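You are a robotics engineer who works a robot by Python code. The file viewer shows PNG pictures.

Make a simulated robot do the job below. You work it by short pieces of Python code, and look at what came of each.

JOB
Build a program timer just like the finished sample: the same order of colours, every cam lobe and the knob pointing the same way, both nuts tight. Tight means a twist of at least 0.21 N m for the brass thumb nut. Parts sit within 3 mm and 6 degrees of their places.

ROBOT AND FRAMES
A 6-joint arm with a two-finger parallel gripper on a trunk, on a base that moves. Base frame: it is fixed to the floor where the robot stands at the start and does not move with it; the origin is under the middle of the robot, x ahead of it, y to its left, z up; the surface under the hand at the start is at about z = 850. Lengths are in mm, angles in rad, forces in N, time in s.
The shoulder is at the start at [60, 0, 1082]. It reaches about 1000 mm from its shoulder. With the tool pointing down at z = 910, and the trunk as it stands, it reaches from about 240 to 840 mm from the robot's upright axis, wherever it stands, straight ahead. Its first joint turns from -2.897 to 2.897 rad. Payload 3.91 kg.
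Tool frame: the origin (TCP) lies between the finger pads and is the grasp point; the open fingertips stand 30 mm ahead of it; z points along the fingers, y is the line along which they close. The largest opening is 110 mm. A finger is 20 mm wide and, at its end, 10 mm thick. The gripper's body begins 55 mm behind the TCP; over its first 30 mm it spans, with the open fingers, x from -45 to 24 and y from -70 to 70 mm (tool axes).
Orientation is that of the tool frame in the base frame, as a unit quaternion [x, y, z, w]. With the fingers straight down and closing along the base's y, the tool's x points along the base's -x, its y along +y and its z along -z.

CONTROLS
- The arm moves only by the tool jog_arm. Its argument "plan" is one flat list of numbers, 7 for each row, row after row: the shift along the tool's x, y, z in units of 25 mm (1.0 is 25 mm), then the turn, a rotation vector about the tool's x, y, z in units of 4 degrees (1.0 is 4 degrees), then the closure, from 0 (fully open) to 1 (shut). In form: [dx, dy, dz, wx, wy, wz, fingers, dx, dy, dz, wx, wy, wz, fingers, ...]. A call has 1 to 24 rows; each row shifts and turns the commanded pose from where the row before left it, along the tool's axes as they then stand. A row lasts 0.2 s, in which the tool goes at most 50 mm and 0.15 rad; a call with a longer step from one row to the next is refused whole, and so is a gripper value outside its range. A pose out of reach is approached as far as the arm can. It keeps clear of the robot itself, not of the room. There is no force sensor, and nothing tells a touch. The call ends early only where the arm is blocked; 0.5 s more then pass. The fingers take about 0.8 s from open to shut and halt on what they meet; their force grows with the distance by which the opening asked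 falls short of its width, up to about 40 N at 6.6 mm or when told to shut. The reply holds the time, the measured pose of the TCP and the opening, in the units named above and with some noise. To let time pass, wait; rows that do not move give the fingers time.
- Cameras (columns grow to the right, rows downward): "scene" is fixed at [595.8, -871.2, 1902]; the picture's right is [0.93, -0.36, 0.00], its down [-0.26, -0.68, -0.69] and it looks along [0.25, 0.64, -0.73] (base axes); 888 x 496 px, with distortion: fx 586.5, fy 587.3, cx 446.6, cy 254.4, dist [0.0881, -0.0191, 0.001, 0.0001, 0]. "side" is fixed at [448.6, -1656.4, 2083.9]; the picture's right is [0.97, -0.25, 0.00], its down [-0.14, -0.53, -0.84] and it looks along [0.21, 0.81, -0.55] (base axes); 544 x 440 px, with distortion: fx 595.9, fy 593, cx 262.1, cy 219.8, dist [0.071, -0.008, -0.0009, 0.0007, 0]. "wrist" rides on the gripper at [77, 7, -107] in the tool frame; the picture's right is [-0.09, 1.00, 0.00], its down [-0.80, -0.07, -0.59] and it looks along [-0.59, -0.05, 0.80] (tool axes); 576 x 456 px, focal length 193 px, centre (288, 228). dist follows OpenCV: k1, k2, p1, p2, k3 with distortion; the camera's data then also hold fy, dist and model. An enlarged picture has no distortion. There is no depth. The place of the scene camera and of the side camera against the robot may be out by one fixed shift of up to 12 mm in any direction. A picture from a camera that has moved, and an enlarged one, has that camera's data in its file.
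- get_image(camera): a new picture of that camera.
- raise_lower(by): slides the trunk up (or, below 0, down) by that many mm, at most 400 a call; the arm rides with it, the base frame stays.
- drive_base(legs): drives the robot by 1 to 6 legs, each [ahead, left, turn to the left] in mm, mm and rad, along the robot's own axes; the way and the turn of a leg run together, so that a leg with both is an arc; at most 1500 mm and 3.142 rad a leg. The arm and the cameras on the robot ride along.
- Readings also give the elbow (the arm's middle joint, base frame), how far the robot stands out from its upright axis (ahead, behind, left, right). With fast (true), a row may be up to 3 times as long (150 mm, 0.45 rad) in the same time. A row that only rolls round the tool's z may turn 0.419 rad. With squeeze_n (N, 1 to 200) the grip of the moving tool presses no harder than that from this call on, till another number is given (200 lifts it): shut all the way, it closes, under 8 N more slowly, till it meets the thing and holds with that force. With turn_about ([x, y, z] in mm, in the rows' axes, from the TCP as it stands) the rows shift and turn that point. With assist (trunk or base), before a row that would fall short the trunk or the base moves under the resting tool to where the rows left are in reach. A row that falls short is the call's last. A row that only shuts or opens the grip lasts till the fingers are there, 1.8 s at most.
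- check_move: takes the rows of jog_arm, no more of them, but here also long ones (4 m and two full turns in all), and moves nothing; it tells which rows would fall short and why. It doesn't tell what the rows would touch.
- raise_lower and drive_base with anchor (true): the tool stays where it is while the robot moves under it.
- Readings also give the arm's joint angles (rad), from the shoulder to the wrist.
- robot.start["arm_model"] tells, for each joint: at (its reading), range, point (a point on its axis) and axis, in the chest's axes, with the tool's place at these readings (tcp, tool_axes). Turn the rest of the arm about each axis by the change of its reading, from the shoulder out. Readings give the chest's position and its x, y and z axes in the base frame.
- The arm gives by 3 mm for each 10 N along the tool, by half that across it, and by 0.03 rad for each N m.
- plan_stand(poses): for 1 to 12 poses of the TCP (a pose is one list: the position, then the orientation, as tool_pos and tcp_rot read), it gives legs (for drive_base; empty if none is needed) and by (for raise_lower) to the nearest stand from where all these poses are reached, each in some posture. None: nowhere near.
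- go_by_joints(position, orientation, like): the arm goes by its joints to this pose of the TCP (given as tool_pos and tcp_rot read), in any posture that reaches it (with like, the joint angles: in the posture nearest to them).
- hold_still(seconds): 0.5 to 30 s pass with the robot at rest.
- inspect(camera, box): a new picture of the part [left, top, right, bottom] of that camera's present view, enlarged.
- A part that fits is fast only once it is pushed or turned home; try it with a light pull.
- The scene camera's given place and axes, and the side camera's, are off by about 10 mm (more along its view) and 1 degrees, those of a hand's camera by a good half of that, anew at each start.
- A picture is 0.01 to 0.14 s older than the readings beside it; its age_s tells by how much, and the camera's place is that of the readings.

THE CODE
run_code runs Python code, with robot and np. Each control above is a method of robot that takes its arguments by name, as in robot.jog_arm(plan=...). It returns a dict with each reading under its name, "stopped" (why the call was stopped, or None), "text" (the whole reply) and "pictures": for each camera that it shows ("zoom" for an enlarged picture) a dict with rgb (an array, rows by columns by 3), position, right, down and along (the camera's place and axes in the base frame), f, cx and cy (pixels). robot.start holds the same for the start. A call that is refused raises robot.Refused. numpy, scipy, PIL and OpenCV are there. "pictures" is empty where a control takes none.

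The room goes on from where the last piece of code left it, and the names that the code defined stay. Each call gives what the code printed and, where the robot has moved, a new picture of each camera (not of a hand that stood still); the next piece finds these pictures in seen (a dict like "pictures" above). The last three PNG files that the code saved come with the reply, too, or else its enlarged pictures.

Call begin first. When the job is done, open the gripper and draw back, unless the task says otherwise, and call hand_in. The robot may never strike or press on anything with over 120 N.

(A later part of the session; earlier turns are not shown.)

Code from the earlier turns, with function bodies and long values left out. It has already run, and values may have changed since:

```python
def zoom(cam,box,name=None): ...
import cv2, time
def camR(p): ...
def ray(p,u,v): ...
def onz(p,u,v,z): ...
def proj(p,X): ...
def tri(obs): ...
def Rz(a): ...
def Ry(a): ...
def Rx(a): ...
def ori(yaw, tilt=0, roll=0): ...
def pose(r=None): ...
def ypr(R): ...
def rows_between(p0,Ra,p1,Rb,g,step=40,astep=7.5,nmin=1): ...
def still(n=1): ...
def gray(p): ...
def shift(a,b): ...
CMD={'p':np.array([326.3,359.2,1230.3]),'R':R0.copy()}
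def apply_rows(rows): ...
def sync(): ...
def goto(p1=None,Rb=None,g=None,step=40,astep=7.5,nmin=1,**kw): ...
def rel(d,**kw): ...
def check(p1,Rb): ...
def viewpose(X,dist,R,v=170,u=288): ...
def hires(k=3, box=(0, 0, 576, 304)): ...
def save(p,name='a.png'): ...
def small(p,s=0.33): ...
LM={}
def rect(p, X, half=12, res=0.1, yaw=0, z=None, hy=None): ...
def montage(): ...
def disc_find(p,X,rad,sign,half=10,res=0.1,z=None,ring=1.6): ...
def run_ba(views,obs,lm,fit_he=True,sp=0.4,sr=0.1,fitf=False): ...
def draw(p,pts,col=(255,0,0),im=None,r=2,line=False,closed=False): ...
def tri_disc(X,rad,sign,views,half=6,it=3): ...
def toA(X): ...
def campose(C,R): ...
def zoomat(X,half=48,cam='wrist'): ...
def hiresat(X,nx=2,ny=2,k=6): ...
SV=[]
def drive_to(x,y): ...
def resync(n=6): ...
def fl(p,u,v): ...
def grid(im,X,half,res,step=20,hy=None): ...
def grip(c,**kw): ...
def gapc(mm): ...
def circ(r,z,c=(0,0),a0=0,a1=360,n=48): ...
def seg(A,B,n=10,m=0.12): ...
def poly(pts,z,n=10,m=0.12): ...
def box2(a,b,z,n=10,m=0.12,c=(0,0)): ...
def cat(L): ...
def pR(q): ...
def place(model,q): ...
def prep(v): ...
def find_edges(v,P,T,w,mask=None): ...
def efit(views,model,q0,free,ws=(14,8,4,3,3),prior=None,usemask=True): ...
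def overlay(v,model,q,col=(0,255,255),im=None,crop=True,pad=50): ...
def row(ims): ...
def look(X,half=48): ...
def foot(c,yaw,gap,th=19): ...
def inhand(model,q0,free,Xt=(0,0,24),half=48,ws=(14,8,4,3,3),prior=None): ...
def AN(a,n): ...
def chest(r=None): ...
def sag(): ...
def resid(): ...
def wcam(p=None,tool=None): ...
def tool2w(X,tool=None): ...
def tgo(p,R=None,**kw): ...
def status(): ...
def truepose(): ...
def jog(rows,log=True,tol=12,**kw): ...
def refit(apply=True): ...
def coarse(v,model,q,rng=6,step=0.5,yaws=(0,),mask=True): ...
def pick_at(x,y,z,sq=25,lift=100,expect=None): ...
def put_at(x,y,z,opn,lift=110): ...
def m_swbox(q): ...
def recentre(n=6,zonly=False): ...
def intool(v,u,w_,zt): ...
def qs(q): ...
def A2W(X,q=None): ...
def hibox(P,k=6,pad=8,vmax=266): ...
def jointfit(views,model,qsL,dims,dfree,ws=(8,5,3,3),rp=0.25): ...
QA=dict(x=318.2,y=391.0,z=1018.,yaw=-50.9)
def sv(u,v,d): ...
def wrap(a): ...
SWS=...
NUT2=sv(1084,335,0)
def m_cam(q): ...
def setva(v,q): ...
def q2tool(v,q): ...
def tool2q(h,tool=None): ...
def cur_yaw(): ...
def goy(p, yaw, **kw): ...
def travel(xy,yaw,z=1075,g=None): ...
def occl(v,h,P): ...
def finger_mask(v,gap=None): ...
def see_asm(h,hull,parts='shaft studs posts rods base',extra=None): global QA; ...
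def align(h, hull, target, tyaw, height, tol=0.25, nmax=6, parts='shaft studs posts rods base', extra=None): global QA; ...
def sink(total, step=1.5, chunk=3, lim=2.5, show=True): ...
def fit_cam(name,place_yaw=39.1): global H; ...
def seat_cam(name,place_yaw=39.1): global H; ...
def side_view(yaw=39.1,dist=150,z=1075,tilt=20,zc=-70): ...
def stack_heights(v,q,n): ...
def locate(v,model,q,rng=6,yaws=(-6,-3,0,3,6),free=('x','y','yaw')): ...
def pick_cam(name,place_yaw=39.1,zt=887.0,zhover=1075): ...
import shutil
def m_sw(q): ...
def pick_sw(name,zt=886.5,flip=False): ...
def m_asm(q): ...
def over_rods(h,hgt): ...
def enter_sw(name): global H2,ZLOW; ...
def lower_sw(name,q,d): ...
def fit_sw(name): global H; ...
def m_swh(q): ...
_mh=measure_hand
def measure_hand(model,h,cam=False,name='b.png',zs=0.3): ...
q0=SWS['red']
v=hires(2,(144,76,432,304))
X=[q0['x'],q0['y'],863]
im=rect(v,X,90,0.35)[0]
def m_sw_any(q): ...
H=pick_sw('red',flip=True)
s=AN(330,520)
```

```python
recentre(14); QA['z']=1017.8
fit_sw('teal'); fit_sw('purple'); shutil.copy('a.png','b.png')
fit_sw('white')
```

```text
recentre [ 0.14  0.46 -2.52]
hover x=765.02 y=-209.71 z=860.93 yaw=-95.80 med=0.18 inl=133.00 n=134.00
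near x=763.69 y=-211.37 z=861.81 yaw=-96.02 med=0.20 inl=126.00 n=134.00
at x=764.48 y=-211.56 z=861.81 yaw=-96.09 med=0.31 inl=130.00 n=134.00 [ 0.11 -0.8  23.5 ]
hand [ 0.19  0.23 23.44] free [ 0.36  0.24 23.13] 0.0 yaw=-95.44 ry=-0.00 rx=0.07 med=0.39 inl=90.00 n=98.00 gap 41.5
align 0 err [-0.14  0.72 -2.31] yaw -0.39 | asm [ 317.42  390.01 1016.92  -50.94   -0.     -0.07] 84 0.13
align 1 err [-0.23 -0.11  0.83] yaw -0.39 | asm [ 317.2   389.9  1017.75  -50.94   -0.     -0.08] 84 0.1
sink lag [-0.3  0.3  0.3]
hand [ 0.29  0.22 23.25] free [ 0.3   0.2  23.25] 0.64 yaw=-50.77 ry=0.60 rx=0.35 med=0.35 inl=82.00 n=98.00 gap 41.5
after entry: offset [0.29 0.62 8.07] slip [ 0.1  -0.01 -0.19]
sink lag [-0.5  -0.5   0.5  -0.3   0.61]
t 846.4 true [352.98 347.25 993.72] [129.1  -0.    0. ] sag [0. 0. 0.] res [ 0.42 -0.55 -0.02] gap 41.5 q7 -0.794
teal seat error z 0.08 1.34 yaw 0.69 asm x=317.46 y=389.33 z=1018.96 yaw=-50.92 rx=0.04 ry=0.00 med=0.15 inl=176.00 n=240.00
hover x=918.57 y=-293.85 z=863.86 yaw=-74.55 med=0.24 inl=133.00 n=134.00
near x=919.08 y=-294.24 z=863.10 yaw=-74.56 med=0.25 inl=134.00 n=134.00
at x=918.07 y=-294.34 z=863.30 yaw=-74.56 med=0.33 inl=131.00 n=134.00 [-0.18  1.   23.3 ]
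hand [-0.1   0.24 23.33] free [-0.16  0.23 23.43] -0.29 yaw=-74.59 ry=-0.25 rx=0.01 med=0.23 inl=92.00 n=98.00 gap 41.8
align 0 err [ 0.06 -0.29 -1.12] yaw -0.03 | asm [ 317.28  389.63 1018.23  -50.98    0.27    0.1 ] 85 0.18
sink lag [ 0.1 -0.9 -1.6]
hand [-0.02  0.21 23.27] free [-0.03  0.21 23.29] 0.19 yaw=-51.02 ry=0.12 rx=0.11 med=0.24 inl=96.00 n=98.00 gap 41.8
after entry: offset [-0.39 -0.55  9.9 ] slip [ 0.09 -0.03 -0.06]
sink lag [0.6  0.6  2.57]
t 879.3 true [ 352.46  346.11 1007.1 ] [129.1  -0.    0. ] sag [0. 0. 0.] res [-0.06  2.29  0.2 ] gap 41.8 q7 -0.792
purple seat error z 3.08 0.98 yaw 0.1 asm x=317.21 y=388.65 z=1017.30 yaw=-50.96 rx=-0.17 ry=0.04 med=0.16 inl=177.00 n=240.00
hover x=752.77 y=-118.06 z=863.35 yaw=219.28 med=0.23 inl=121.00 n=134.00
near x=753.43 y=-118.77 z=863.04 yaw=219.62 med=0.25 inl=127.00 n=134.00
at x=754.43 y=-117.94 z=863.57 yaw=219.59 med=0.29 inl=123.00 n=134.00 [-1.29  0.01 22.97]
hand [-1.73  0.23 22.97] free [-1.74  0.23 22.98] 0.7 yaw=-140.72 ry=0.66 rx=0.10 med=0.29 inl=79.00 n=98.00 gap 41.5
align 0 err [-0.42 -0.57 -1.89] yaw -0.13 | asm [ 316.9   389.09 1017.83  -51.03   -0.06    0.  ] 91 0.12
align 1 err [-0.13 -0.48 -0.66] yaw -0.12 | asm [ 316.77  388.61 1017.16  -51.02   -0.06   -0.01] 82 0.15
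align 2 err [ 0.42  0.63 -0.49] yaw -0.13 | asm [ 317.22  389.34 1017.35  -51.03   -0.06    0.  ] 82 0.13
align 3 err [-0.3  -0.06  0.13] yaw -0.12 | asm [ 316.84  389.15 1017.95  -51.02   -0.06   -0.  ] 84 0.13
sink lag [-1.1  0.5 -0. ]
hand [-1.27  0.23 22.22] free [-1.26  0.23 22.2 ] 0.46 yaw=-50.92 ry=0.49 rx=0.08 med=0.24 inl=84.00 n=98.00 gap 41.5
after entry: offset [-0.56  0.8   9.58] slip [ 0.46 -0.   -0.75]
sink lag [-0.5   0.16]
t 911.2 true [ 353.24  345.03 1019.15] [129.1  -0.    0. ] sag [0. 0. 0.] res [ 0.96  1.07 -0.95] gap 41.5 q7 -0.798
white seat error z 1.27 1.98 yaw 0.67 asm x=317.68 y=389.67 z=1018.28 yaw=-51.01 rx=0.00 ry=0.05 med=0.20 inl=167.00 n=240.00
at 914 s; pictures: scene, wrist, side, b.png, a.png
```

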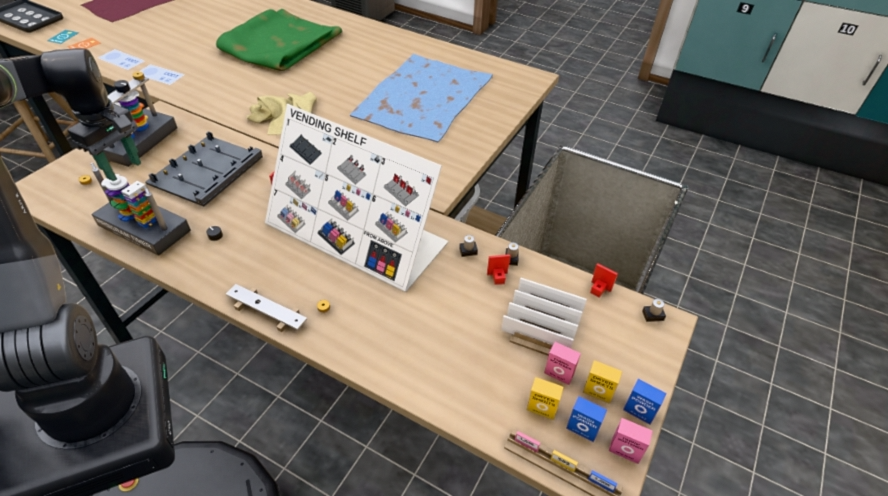

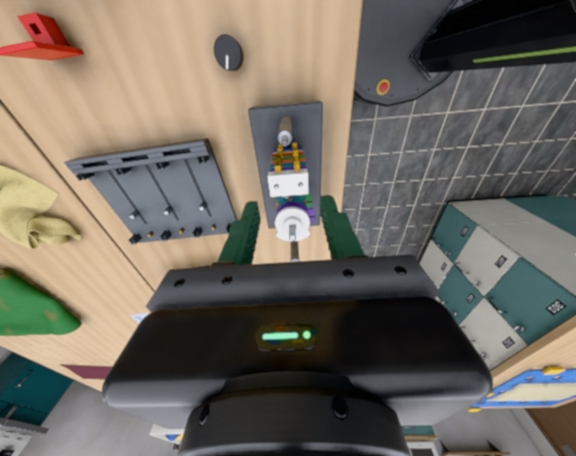

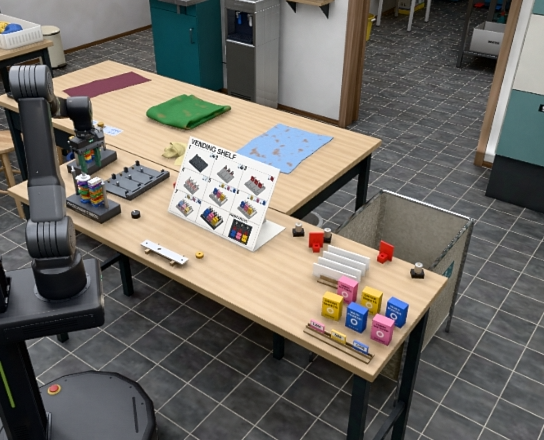

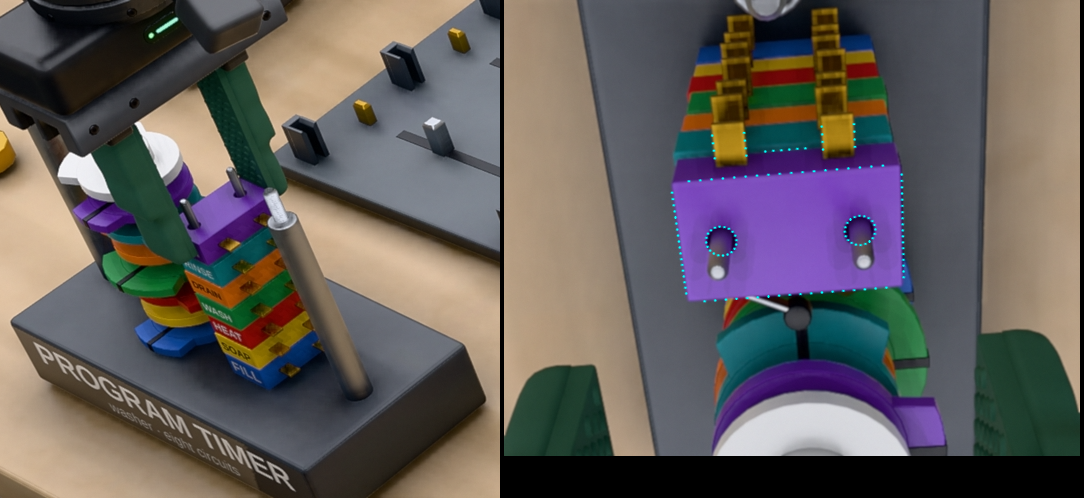

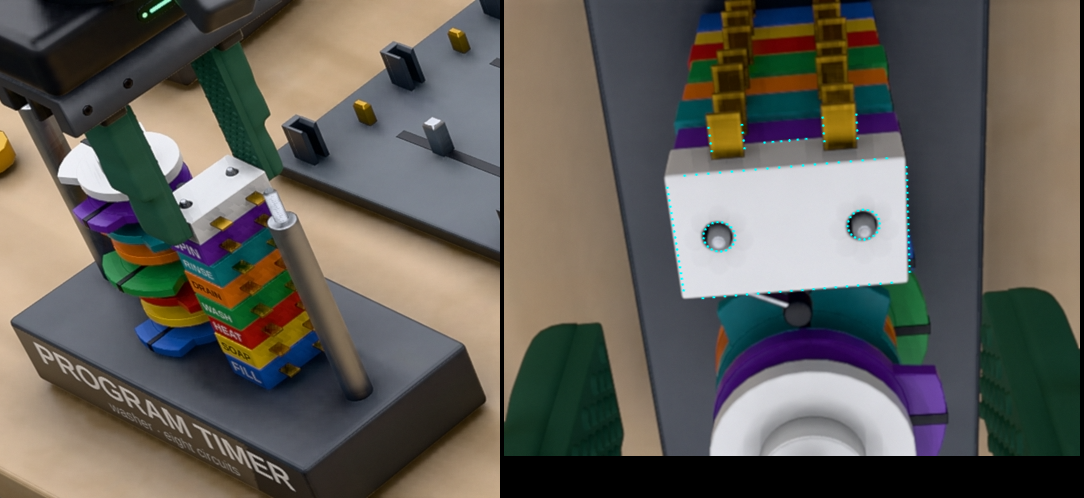

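```python
R=ori(20,25); p=A2W([-10,-110,45]); goto(CMD['p'],ori(70),g=0); goto(p+[0,0,20],R); goto(p,R); still()
v=hibox(A2W(np.array([[x,y,z] for x in(-70,110) for y in (-30,30) for z in (0,-126)]))); save(v['rgb'][::-1,::-1],'a.png')
PD=dict(L=196.,Wd=32.,h1=-82.,h2=-22.,h3=82.,r1=3.4,r2=6.,th=6.)
def m_pl(q):
    d={**PD,**q}  # origin at the top face centre, x along the length
    L=[seg([-d['L']/2,s*d['Wd']/2,0],[d['L']/2,s*d['Wd']/2,0],50,0.02) for s in (1,-1)]+[seg([s*d['L']/2,-d['Wd']/2,0],[s*d['L']/2,d['Wd']/2,0],14) for s in (1,-1)]
    return cat(L+[circ(d['r1'],0,(d['h1'],0),n=20),circ(d['r2'],0,(d['h2'],0),n=28),circ(d['r1'],0,(d['h3'],0),n=20)])
c=LM['pl1']+(LM['pl2']-LM['pl1'])/60*82; d=LM['pl2']-LM['pl1']; QP=dict(x=c[0],y=c[1],z=871.,yaw=np.degrees(np.arctan2(d[1],d[0]))); print(QP)
goto([*CMD['p'][:2],1085],ori(39)); PV=[];PQ=[]
travel([QP['x'],QP['y']],39,1075)
for z,yaw in [(945,39),(945,85),(945,129)]:
    goto([QP['x'],QP['y'],z],ori(yaw)); still(); v=hibox(place(m_pl,QP)[0]); q=locate(v,m_pl,QP,rng=5,yaws=(-1,0,1),free=('x','y','z','yaw')); print(qs(q)); PV.append(v); PQ.append({k:q[k] for k in ('x','y','z','yaw')})
dims,PQ=jointfit(PV,m_pl,PQ,PD,['L','Wd','h2','h3','r1','r2'],ws=(12,8,4,3,3)); print(qs(dims)); [print(qs(q)) for q in PQ]
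save(overlay(PV[0],m_pl,{**PQ[0],**dims},(255,0,0),pad=40),'b.png')
```

```text
{'x': np.float64(556.2442775137297), 'y': np.float64(18.12169842170408), 'z': 871.0, 'yaw': np.float64(-50.071943261424316)}
x=559.64 y=13.37 z=868.95 yaw=-50.08 med=0.41 inl=122.00 n=196.00
x=556.07 y=13.97 z=871.10 yaw=-49.78 med=0.27 inl=122.00 n=196.00
x=555.11 y=14.54 z=870.42 yaw=-49.90 med=0.31 inl=135.00 n=196.00
median res 0.10263381847613957
L=193.88 Wd=31.91 h1=-82.00 h2=-22.05 h3=82.01 r1=3.67 r2=6.32 th=6.00
rx=-0.13 ry=-0.04 x=558.90 y=13.27 z=870.43 yaw=-50.10
rx=0.22 ry=-0.01 x=555.85 y=14.22 z=871.13 yaw=-49.77
rx=0.04 ry=0.24 x=555.11 y=14.52 z=871.01 yaw=-49.89
at 931 s; pictures: scene, wrist, side, a.png, b.png
```

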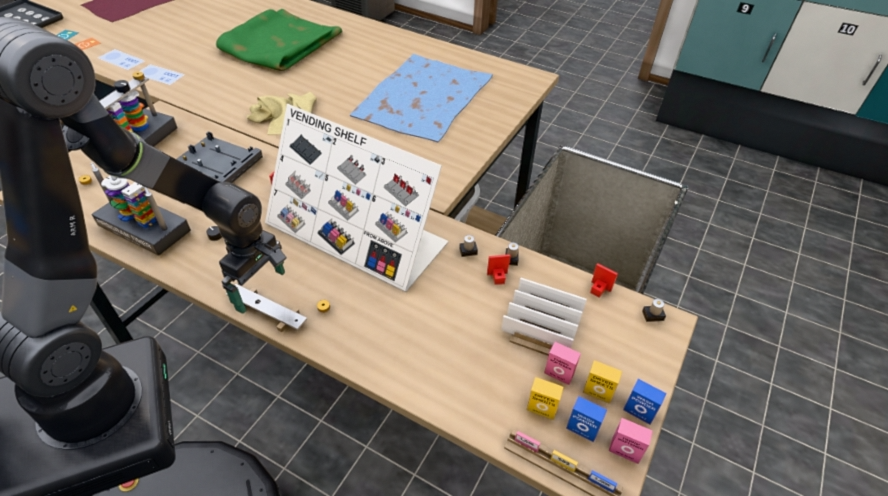

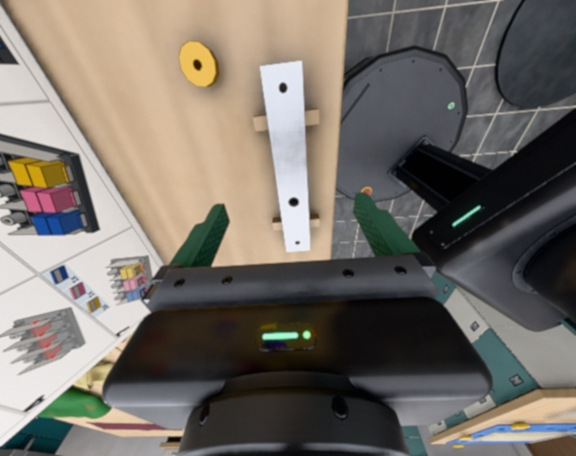

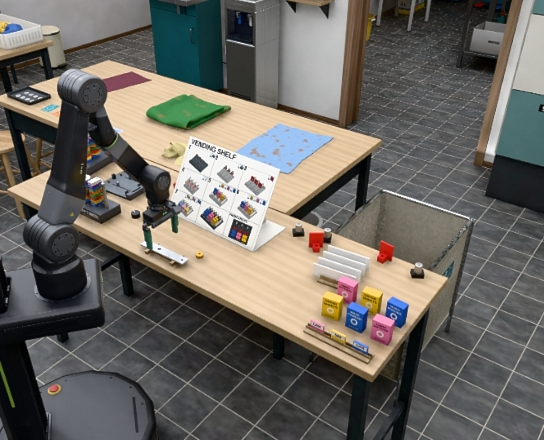

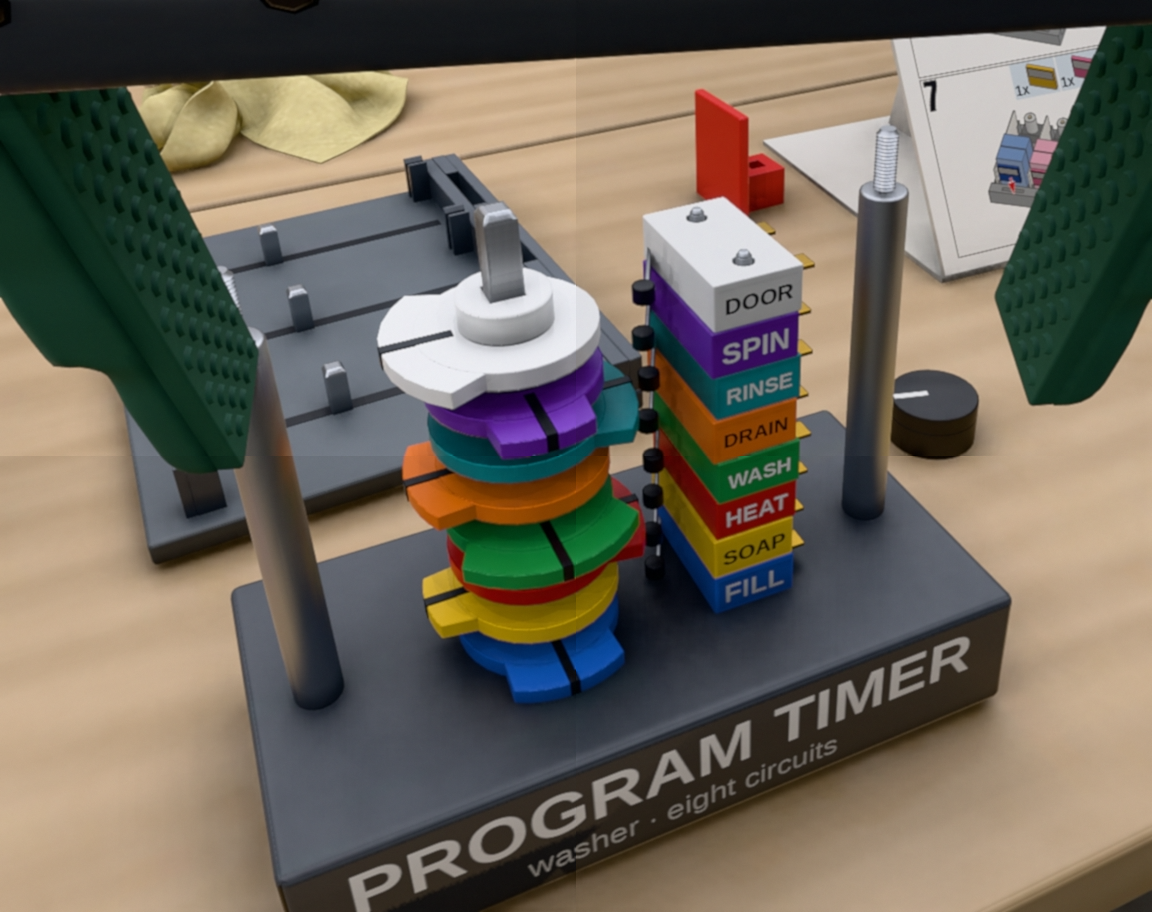

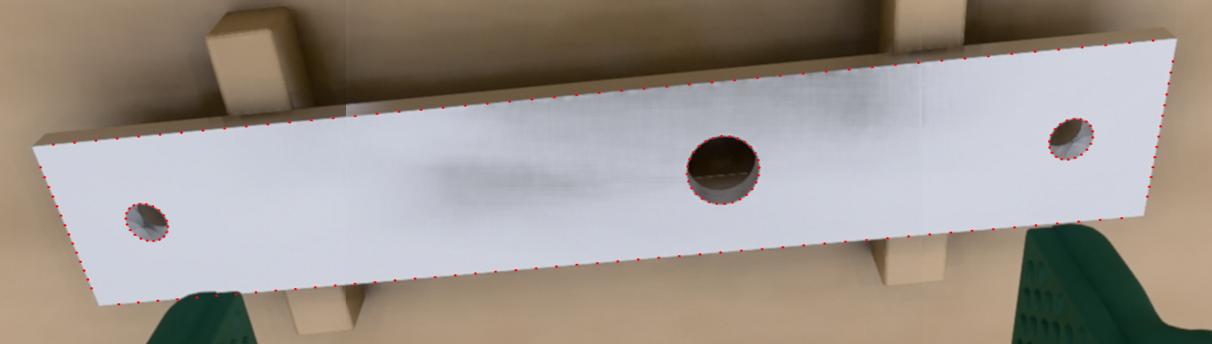

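```python
PD.update(L=193.9,Wd=31.9,h2=-22.,r1=3.67,r2=6.32)
q={**PQ[2]}; q.pop('rx'); q.pop('ry')
goto([q['x'],q['y'],912],ori(q['yaw']+180),g=gapc(46),step=15); 
def see_plate(q,free=('x','y','z','yaw'),rng=3):
    v=hibox(place(m_pl,q)[0]); return v,locate(v,m_pl,q,rng=rng,yaws=(-.5,0,.5),free=free)
still(); v,q=see_plate(q); print(qs(q))
goto([q['x'],q['y'],q['z']+22.5],ori(q['yaw']+180),step=5)
for it in range(3):
    still(); v,q=see_plate(q); h=q2tool(v,q); print(qs(q),h['p'])
    e=h['p']-[0,0.2,22.5]
    if (abs(e[0])<2 and abs(e[1])<0.9 and abs(e[2])<1.0) or it==2: break
    rel(CMD['R']@e*0.8,nmin=2)
print(grip(1,squeeze_n=38)); rel([0,0,10],step=4); rel([0,0,50],step=20); still()
h['p'][1]=0.2
def hand_plate(h):
    q=tool2q(h); v=hibox(place(m_pl,q)[0]); q=coarse(v,m_pl,q,rng=1.5,step=.25,yaws=(-.6,-.3,0,.3,.6)); q=efit(v,m_pl,q,['x','y','z','yaw','ry'],ws=(6,4,3,3)); h2=q2tool(v,q); print('plate in hand',h2['p'],qs(q)); h2['im']=overlay(v,m_pl,q,(255,0,0),pad=20); return h2
H=hand_plate(h)
R=ori(129.1); T=A2W([22,0,6+12])-R@H['p']; travel(T,129.1,1080); goto(T,step=10); still()
PLHULL=np.array([[x,y,z] for x in (-98,98) for y in (-16.5,16.5) for z in (0,-6)])
v,q=see_asm(H,PLHULL,'base'); print(qs(q)); H=hand_plate(H)
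save(overlay(v,m_asm,{**q,'parts':'studs base'},(255,0,0),pad=15))
```

```text
x=555.97 y=15.80 z=869.92 yaw=-50.03 med=0.31 inl=164.00 n=196.00
x=555.45 y=14.44 z=870.90 yaw=-50.24 med=0.23 inl=138.00 n=196.00 [ 0.71  1.27 21.52]
x=555.18 y=14.84 z=870.96 yaw=-50.24 med=0.22 inl=140.00 n=196.00 [-0.34  0.36 22.25]
31.1
plate in hand [-0.86  0.24 22.89] x=554.94 y=15.31 z=930.31 yaw=-49.72 ry=0.09 rx=-0.00 med=0.36 inl=106.00 n=196.00
x=317.45 y=389.66 z=1018.48 yaw=-51.14 rx=0.02 ry=0.03 med=0.05 inl=45.00 n=96.00
plate in hand [-0.87  0.25 22.78] x=330.66 y=372.05 z=1036.06 yaw=-50.59 ry=-0.16 rx=-0.00 med=0.28 inl=120.00 n=196.00
at 946 s; pictures: scene, wrist, side, a.png
```

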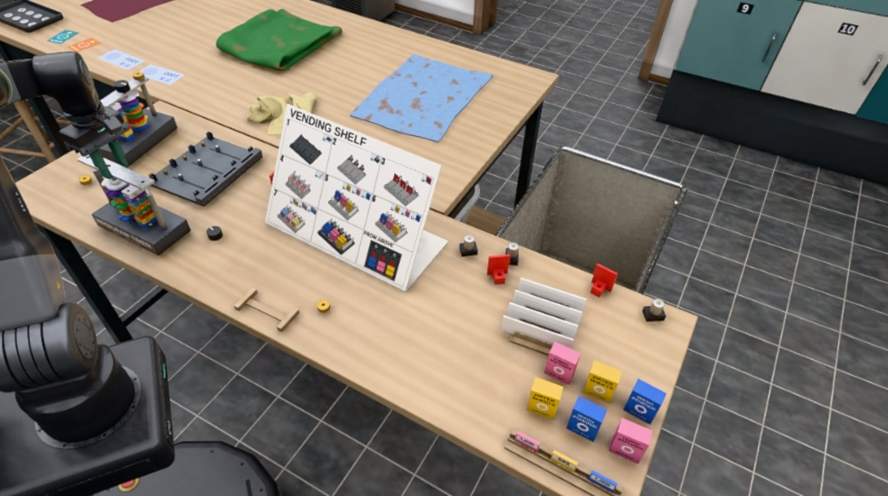

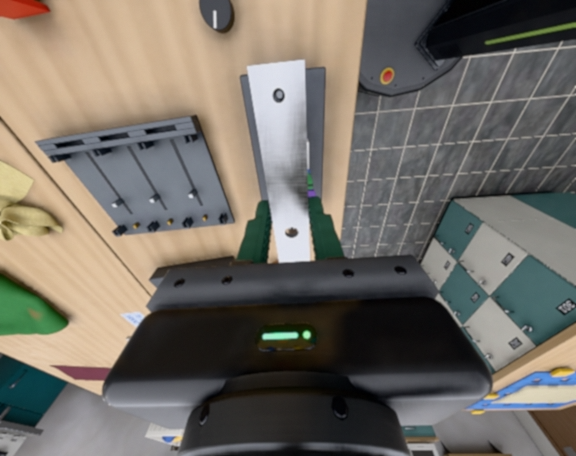

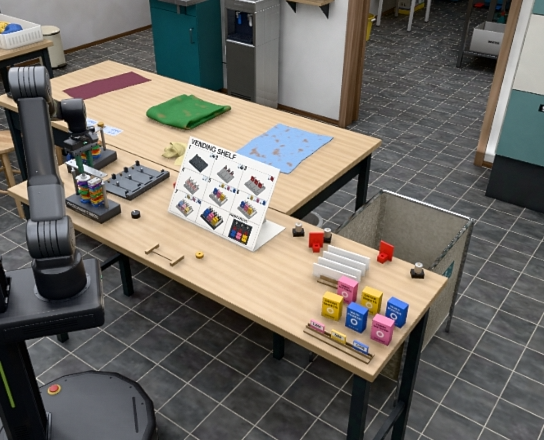

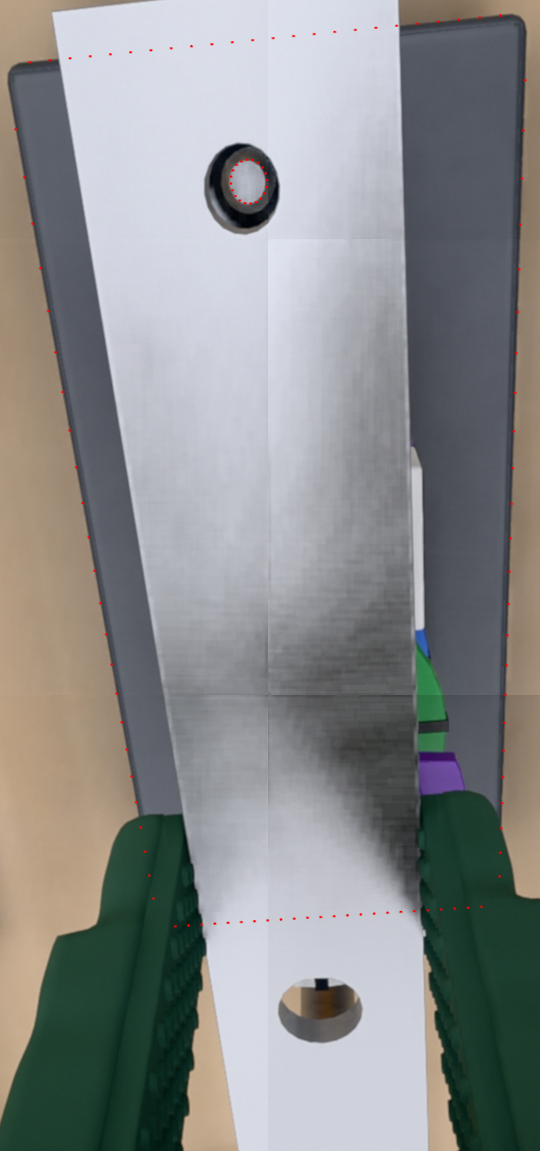

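```python
def plate_err():
    qq={**QA,'parts':'studs base'}; v=hibox(place(m_asm,qq)[0]); m=occl(v,H,PLHULL).astype(np.uint8)
    hq=tool2q(H); W=circ(3.0,-6,(82,0))[0]@pR(hq).T+[hq['x'],hq['y'],hq['z']]; cv2.fillConvexPoly(m,cv2.convexHull(proj(v,W).astype(np.int32)),0); v['mask']=m>0
    q=coarse(v,m_asm,{**qq,'parts':'base'},rng=3,step=.25,yaws=(-.5,0,.5)); q.update(rx=0,ry=0)
    q=efit(v,m_asm,q,['x','y','z','yaw'],ws=(8,5,3)); q['parts']='studs base'
    q=efit(v,m_asm,q,['x','y','z','yaw','rx','ry'],ws=(5,3,3),prior={'rx':(0,.2),'ry':(0,.2)})
    E=np.array([A2W([xa,0,0],q)-(pR(hq)@[xp,0,-6]+[hq['x'],hq['y'],hq['z']]) for xa,xp in ((-60,-82),(104,82))])
    return v,q,E,wrap(q['yaw']-hq['yaw'])
for it in range(9):
    still(); v,q,E,ey=plate_err(); QA={k:q[k] for k in ('x','y','z','yaw')}; print(it,E.ravel(),round(ey,2),q['inl'])
    e=E.mean(0)+[0,0,3]
    if np.hypot(E[:,0],E[:,1]).max()<0.55 and abs(e[2])<1.2: break
    if abs(e[2])<0.8: e[2]=0
    if abs(ey)<0.12: ey=0
    R=Rz(ey*0.8)@CMD['R']; goto(CMD['p']+e*(1 if it==0 else .8)+(CMD['R']-R)@H['p'],R,nmin=2)
save(row([overlay(v,m_asm,q,(255,0,0),pad=15)[:500],zoom('scene',[70,130,190,230])['rgb']]))
```

```text
0 [  1.3    1.07 -11.29   0.1    0.09 -11.82] -0.54 65
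1 [-0.29 -0.19 -3.26 -0.4  -0.28 -3.92] -0.05 67
at 948 s; pictures: scene, wrist, side, a.png
```

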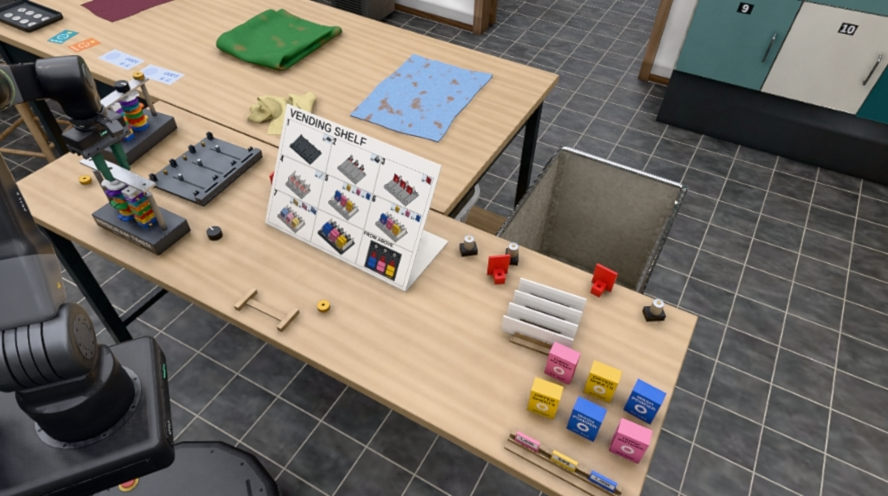

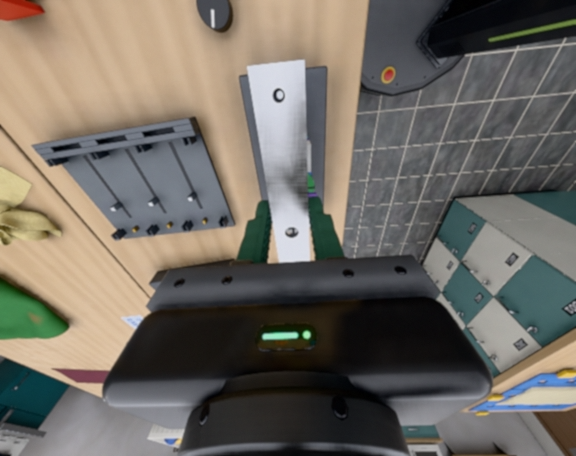

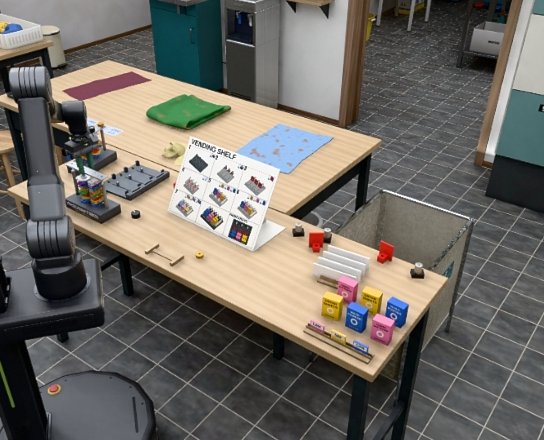

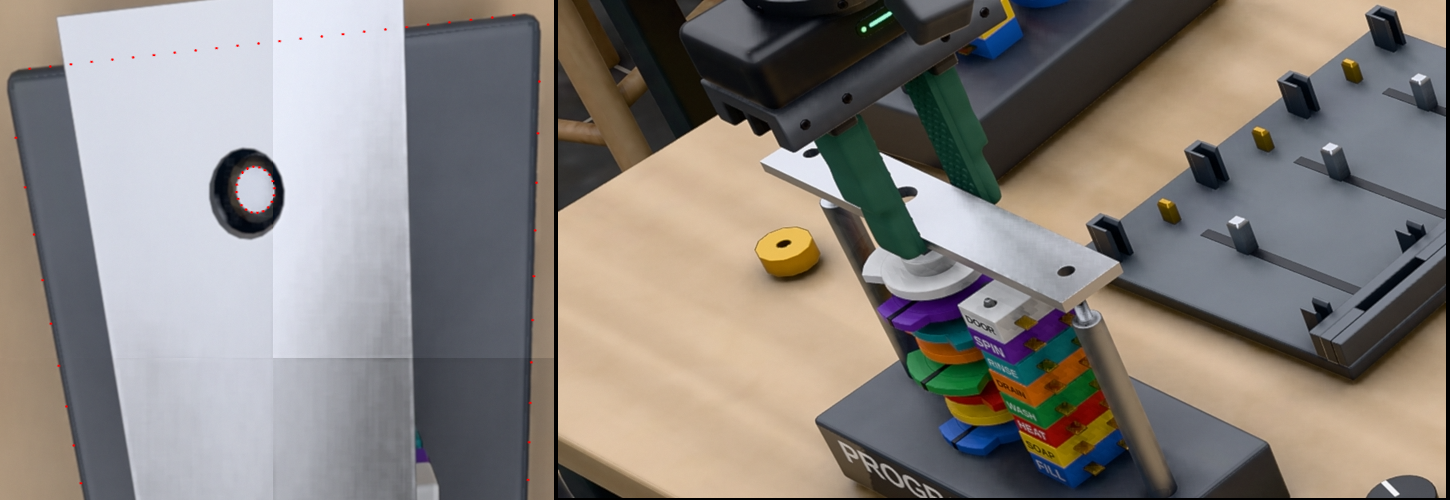

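```python
rel([-0.3,-0.2,0]); ok=sink(9,chunk=2.25,step=1.2); still()
H2=hand_plate(H); v,q,E,ey=plate_err(); print(E.ravel(),ey, H2['p']-H['p'], tool2q(H2)['ry'])
a=zoom('scene',[70,130,190,230])['rgb']
if ok and abs(tool2q(H2)['ry'])<1 and E[:,2].mean()>3:
    e=E.mean(0); rel([e[0]*.6,e[1]*.6,0]); ok=sink(18-e[2]+0.2,chunk=3,step=1.5); still(); H2=hand_plate(H); v,q,E,ey=plate_err(); print(E.ravel(),ey,H2['p']-H['p'])
    a=zoom('scene',[70,130,190,230])['rgb']
save(a)
```

```text
sink lag [ 0.75 -0.1   0.35  0.5 ]
plate in hand [-0.87  0.25 22.81] x=331.06 y=372.43 z=1018.48 yaw=-51.02 ry=-0.19 rx=-0.00 med=0.22 inl=120.00 n=196.00
[-0.44 -0.38  5.47 -0.53 -0.46  4.8 ] -0.041919407991088065 [ 0.   -0.    0.03] -0.1887923253828126
sink lag [0.2  1.2  0.7  0.6  1.57]
plate in hand [-0.87  0.25 22.8 ] x=330.77 y=372.18 z=1005.42 yaw=-51.01 ry=-0.15 rx=-0.00 med=0.31 inl=104.00 n=196.00
[ 0.72  0.23 17.1   0.6   0.14 16.56] -0.05460445045125084 [ 0.   -0.    0.02]
at 957 s; pictures: scene, wrist, side, a.png
```

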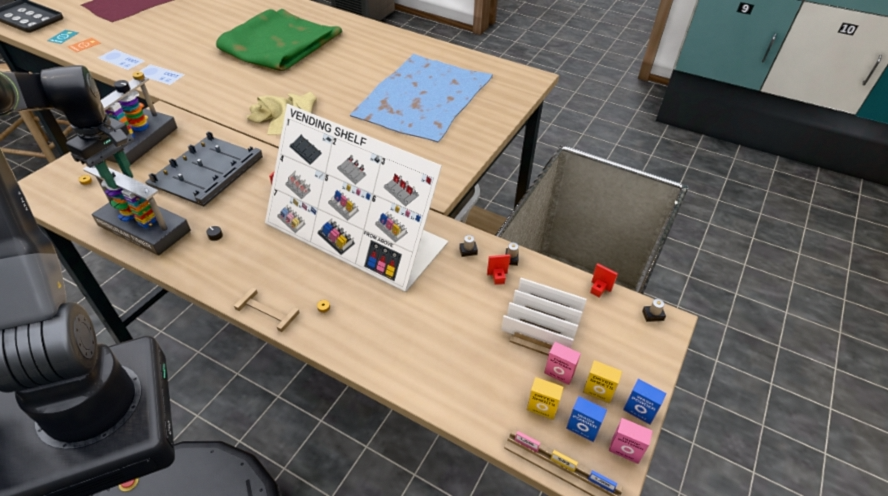

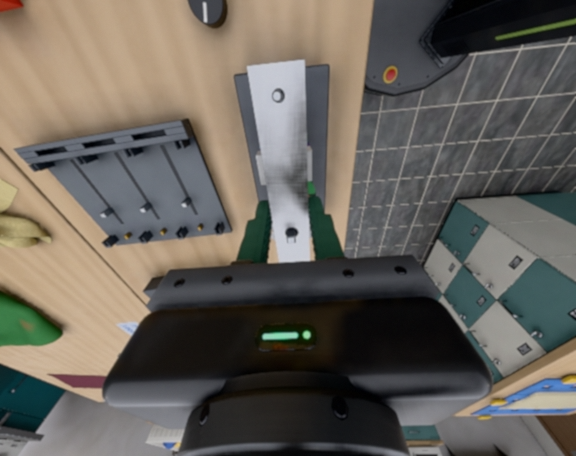

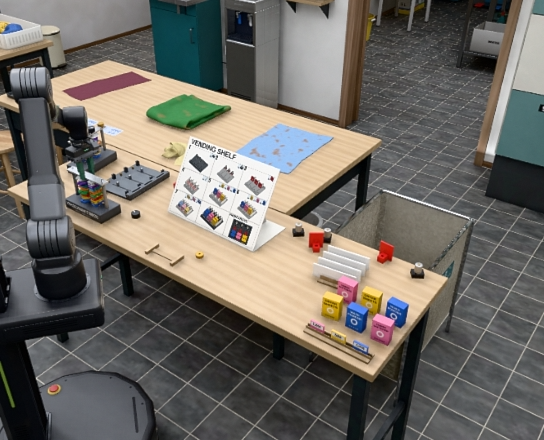

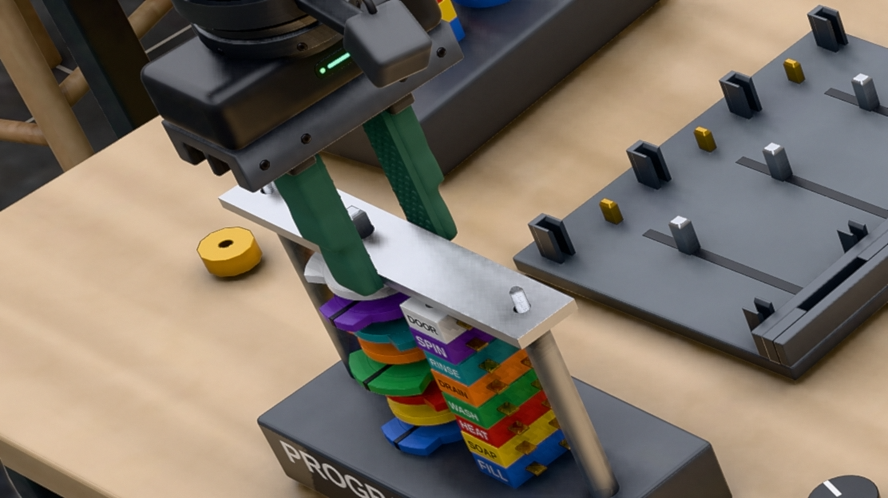

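```python
grip(gapc(44)); still(); goto([*CMD['p'][:2],1075],step=15); goto(A2W([22,0,62]),ori(39.1),g=0); still()
v,q=see_asm(None,None,'shaft studs base'); print(qs(q)); X=A2W([22,0,-12],q)
qp=efit(v,m_pl,dict(x=X[0],y=X[1],z=X[2],yaw=q['yaw']),['x','y','z','yaw','ry'],ws=(8,5,3,3)); print(qs(qp),(np.array([qp['x'],qp['y'],qp['z']])-[q['x'],q['y'],q['z']])@pR(q))
save(overlay(v,m_pl,qp,(255,0,0),pad=60))
```

```text
x=318.37 y=388.71 z=1017.39 yaw=-51.08 rx=-0.39 ry=0.04 med=0.14 inl=105.00 n=156.00
Traceback (most recent call last):
  File "code72", line 4, in <module>
    qp=efit(v,m_pl,dict(x=X[0],y=X[1],z=X[2],yaw=q['yaw']),['x','y','z','yaw','ry'],ws=(8,5,3,3)); print(qs(qp),(np.array([qp['x'],qp['y'],qp['z']])-[q['x'],q['y'],q['z']])@pR(q))
  File "code29", line 50, in efit
    s=least_squares(f,[q[k] for k in free],loss='cauchy',f_scale=max(0.6,w/6)); q.update(zip(free,s.x))
                       ~^^^
KeyError: 'ry'
at 963 s; pictures: scene, wrist, side, 1995_zoom.png, 1996_zoom.png, 1997_zoom.png
```

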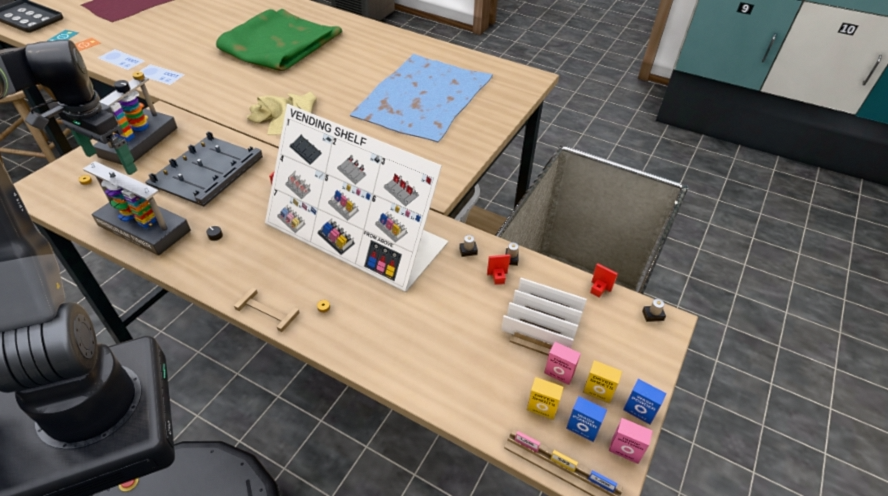

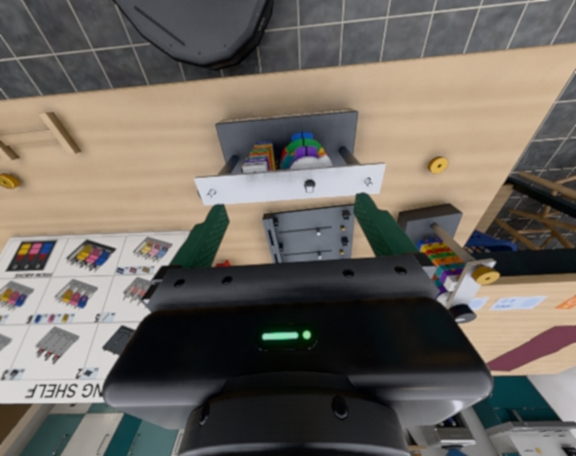

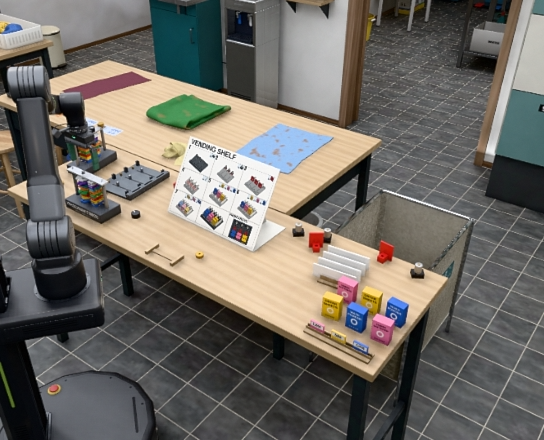

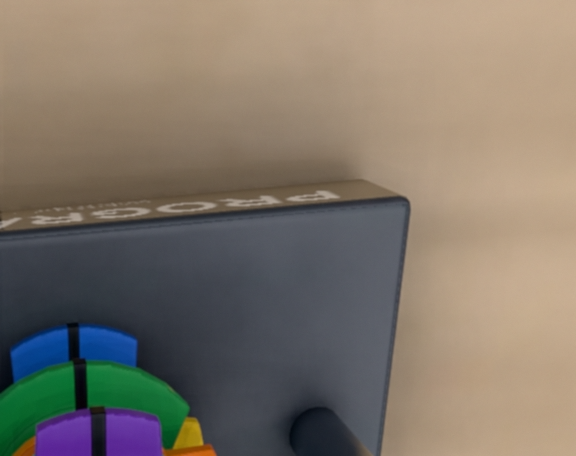

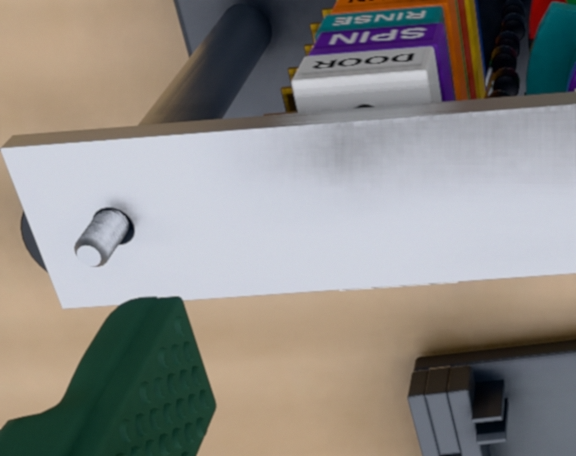

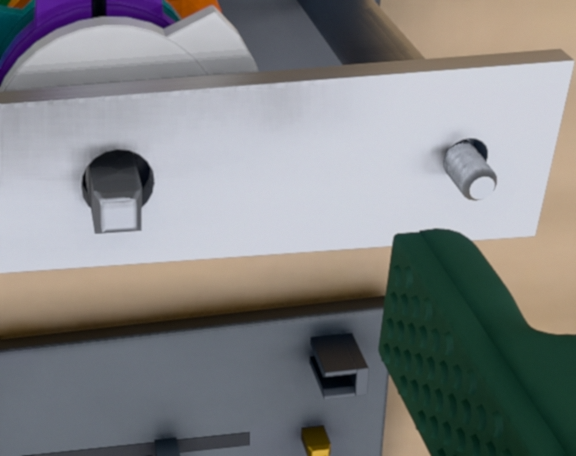

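```python
qp=efit(v,m_pl,dict(x=X[0],y=X[1],z=X[2],yaw=q['yaw'],ry=0),['x','y','z','yaw','ry'],ws=(8,5,3,3)); print(qs(qp),(np.array([qp['x'],qp['y'],qp['z']])-[q['x'],q['y'],q['z']])@pR(q))
# sample: fit its plate in two stored views, then triangulate nut and knob tops
SS=[]
for s_,cs in ((SV[1],[(88,638),(174,768),(798,232)]),(SV[2],[(293,239),(1030,567),(1097,487)])):
    s_['gap']=110
    P=[onz(*fl(s_,*c),1006) for c in cs]; print(np.array(P))
X1,e=tri([fl(SV[1],181,611),fl(SV[2],985,411),fl(SV[0],133,274)]); print('near nut top',X1,np.abs(e).max())
X2,e=tri([fl(SV[1],725,186),fl(SV[2],366,185)]); print('far nut top',X2,np.abs(e).max())
X3,e=tri([fl(SV[1],572,308),fl(SV[2],539,224)]); print('knob top',X3,np.abs(e).max())
X4,e=tri([fl(SV[1],88,638),fl(SV[2],1030,567)]); print('plate corner',X4,np.abs(e).max())
X5,e=tri([fl(SV[1],174,768),fl(SV[2],1097,487)]); print('plate corner',X5,np.abs(e).max())
X6,e=tri([fl(SV[1],798,232),fl(SV[0],877,262)]); print('plate corner',X6,np.abs(e).max())
# look at the loose nut and the knob
travel([NUT2['x'],NUT2['y']],39,1075); goto([NUT2['x']-25,NUT2['y']-20,910],ori(39,15)); still(); n1=look([NUT2['x'],NUT2['y'],858])
goto([NUT2['x'],NUT2['y'],915],ori(39)); still(); n2=look([NUT2['x'],NUT2['y'],858])
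save(row([n1['rgb'],n2['rgb']]))
```

```text
x=331.49 y=372.12 z=1006.29 yaw=-51.02 ry=-0.01 med=0.20 inl=169.00 n=196.00 [ 21.17  -0.14 -11.09]
[[ 265.71  678.95 1006.  ]
 [ 288.73  657.84 1006.  ]
 [ 419.34  796.95 1006.  ]]
[[ 395.23  819.88 1006.  ]
 [ 264.32  679.16 1006.  ]
 [ 286.82  657.98 1006.  ]]
near nut top [ 286.93  678.45 1020.74] 6.2928193234105265
far nut top [ 398.49  798.44 1020.83] 1.7428689216915245
knob top [ 359.37  752.79 1025.81] 2.2777443330393226
plate corner [ 265.34  678.94 1005.36] 1.7492398849641404
plate corner [ 288.29  657.67 1005.21] 2.7494546202799484
plate corner [ 419.52  797.71 1004.54] 1.4607087848896185
at 970 s; pictures: scene, wrist, side, a.png
```

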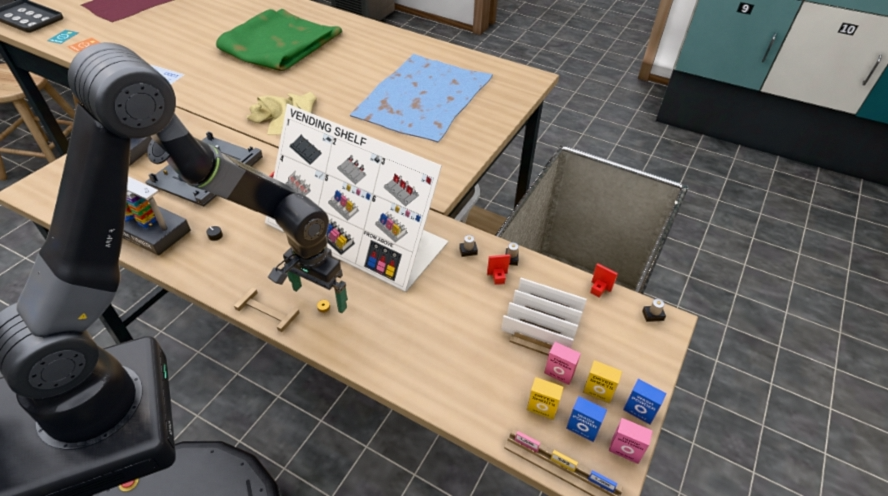

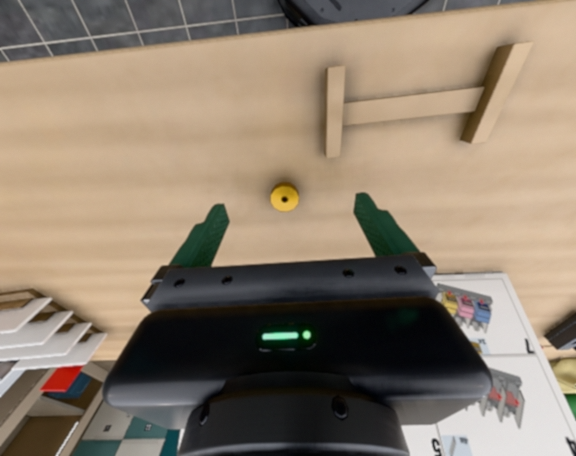

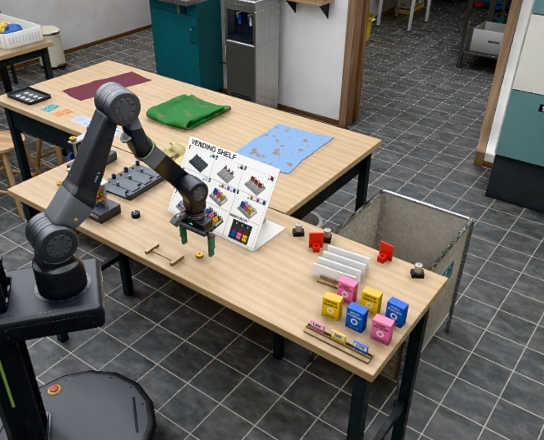

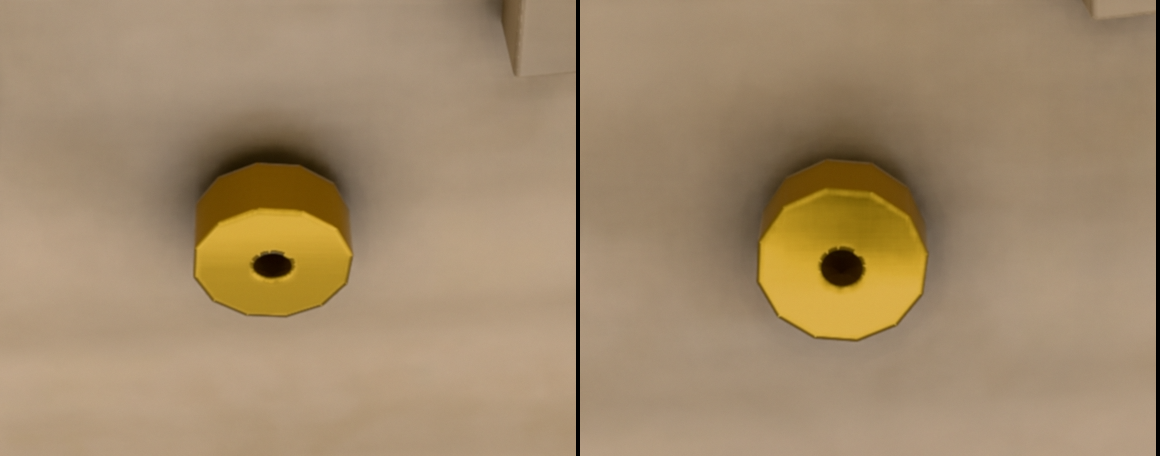

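```python
ND=dict(af=26.,nh=11.,nr=3.2)
def m_nut(q):
    d={**ND,**q}; Rr=d['af']/2/np.cos(np.radians(15)); va=q.get('va',0); L=[]
    for k in range(12):   # flats' normals at multiples of 30 degrees
        a0,a1=np.radians([30*k-15,30*k+15]); A=Rr*np.array([np.cos(a0),np.sin(a0)]); B=Rr*np.array([np.cos(a1),np.sin(a1)])
        L.append(seg([*A,0],[*B,0],6,0.15))
        if abs(wrap(30*k-va))<62: L.append(seg([*A,-d['nh']],[*B,-d['nh']],6,0.15))
    if not q.get('nohole'): L.append(circ(d['nr'],0,n=12))
    return cat(L)
def find_nut(v,q0,rng=5,free=('x','y','z','yaw'),span=15):
    best=None
    for dy in np.arange(-span,span+.1,5):
        if dy==15: continue
        q=setva(v,{**q0,'yaw':q0['yaw']+dy}); q=coarse(v,m_nut,q,rng,0.5); q=efit(v,m_nut,q,list(free),ws=(6,4,3,3))
        if best is None or q['inl']-20*q['med']>best['inl']-20*best['med']: best=q
    return best
NQ=[]
for c in (n1,n2):
    q=find_nut(c,{**NUT2,'z':865.}); print(qs(q)); NQ.append({k:q[k] for k in ('x','y','z','yaw','va')})
dims,NQ=jointfit([n1,n2],m_nut,NQ,ND,['nh','nr'],ws=(6,4,3,3)); print(qs(dims)); [print(qs(q)) for q in NQ]
save(row([cv2.resize(overlay(c,m_nut,{**q,**dims},(0,0,255),pad=25),None,fx=2,fy=2) for c,q in zip((n1,n2),NQ)]+[zoom('side',[185,243,215,267])['rgb']]))
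```

```text
x=668.15 y=-27.53 z=870.38 yaw=-30.61 va=-102.42 med=0.24 inl=88.00 n=108.00
x=671.93 y=-26.26 z=869.49 yaw=-60.53 va=-88.97 med=0.29 inl=98.00 n=114.00
median res 0.22552145905467552
af=26.00 nh=10.72 nr=3.51
rx=0.63 ry=-0.37 x=667.89 y=-27.74 z=870.51 yaw=-30.26 va=-102.42
rx=-0.46 ry=-0.49 x=671.69 y=-26.36 z=869.95 yaw=-60.63 va=-88.97
at 970 s; pictures: a.png
```

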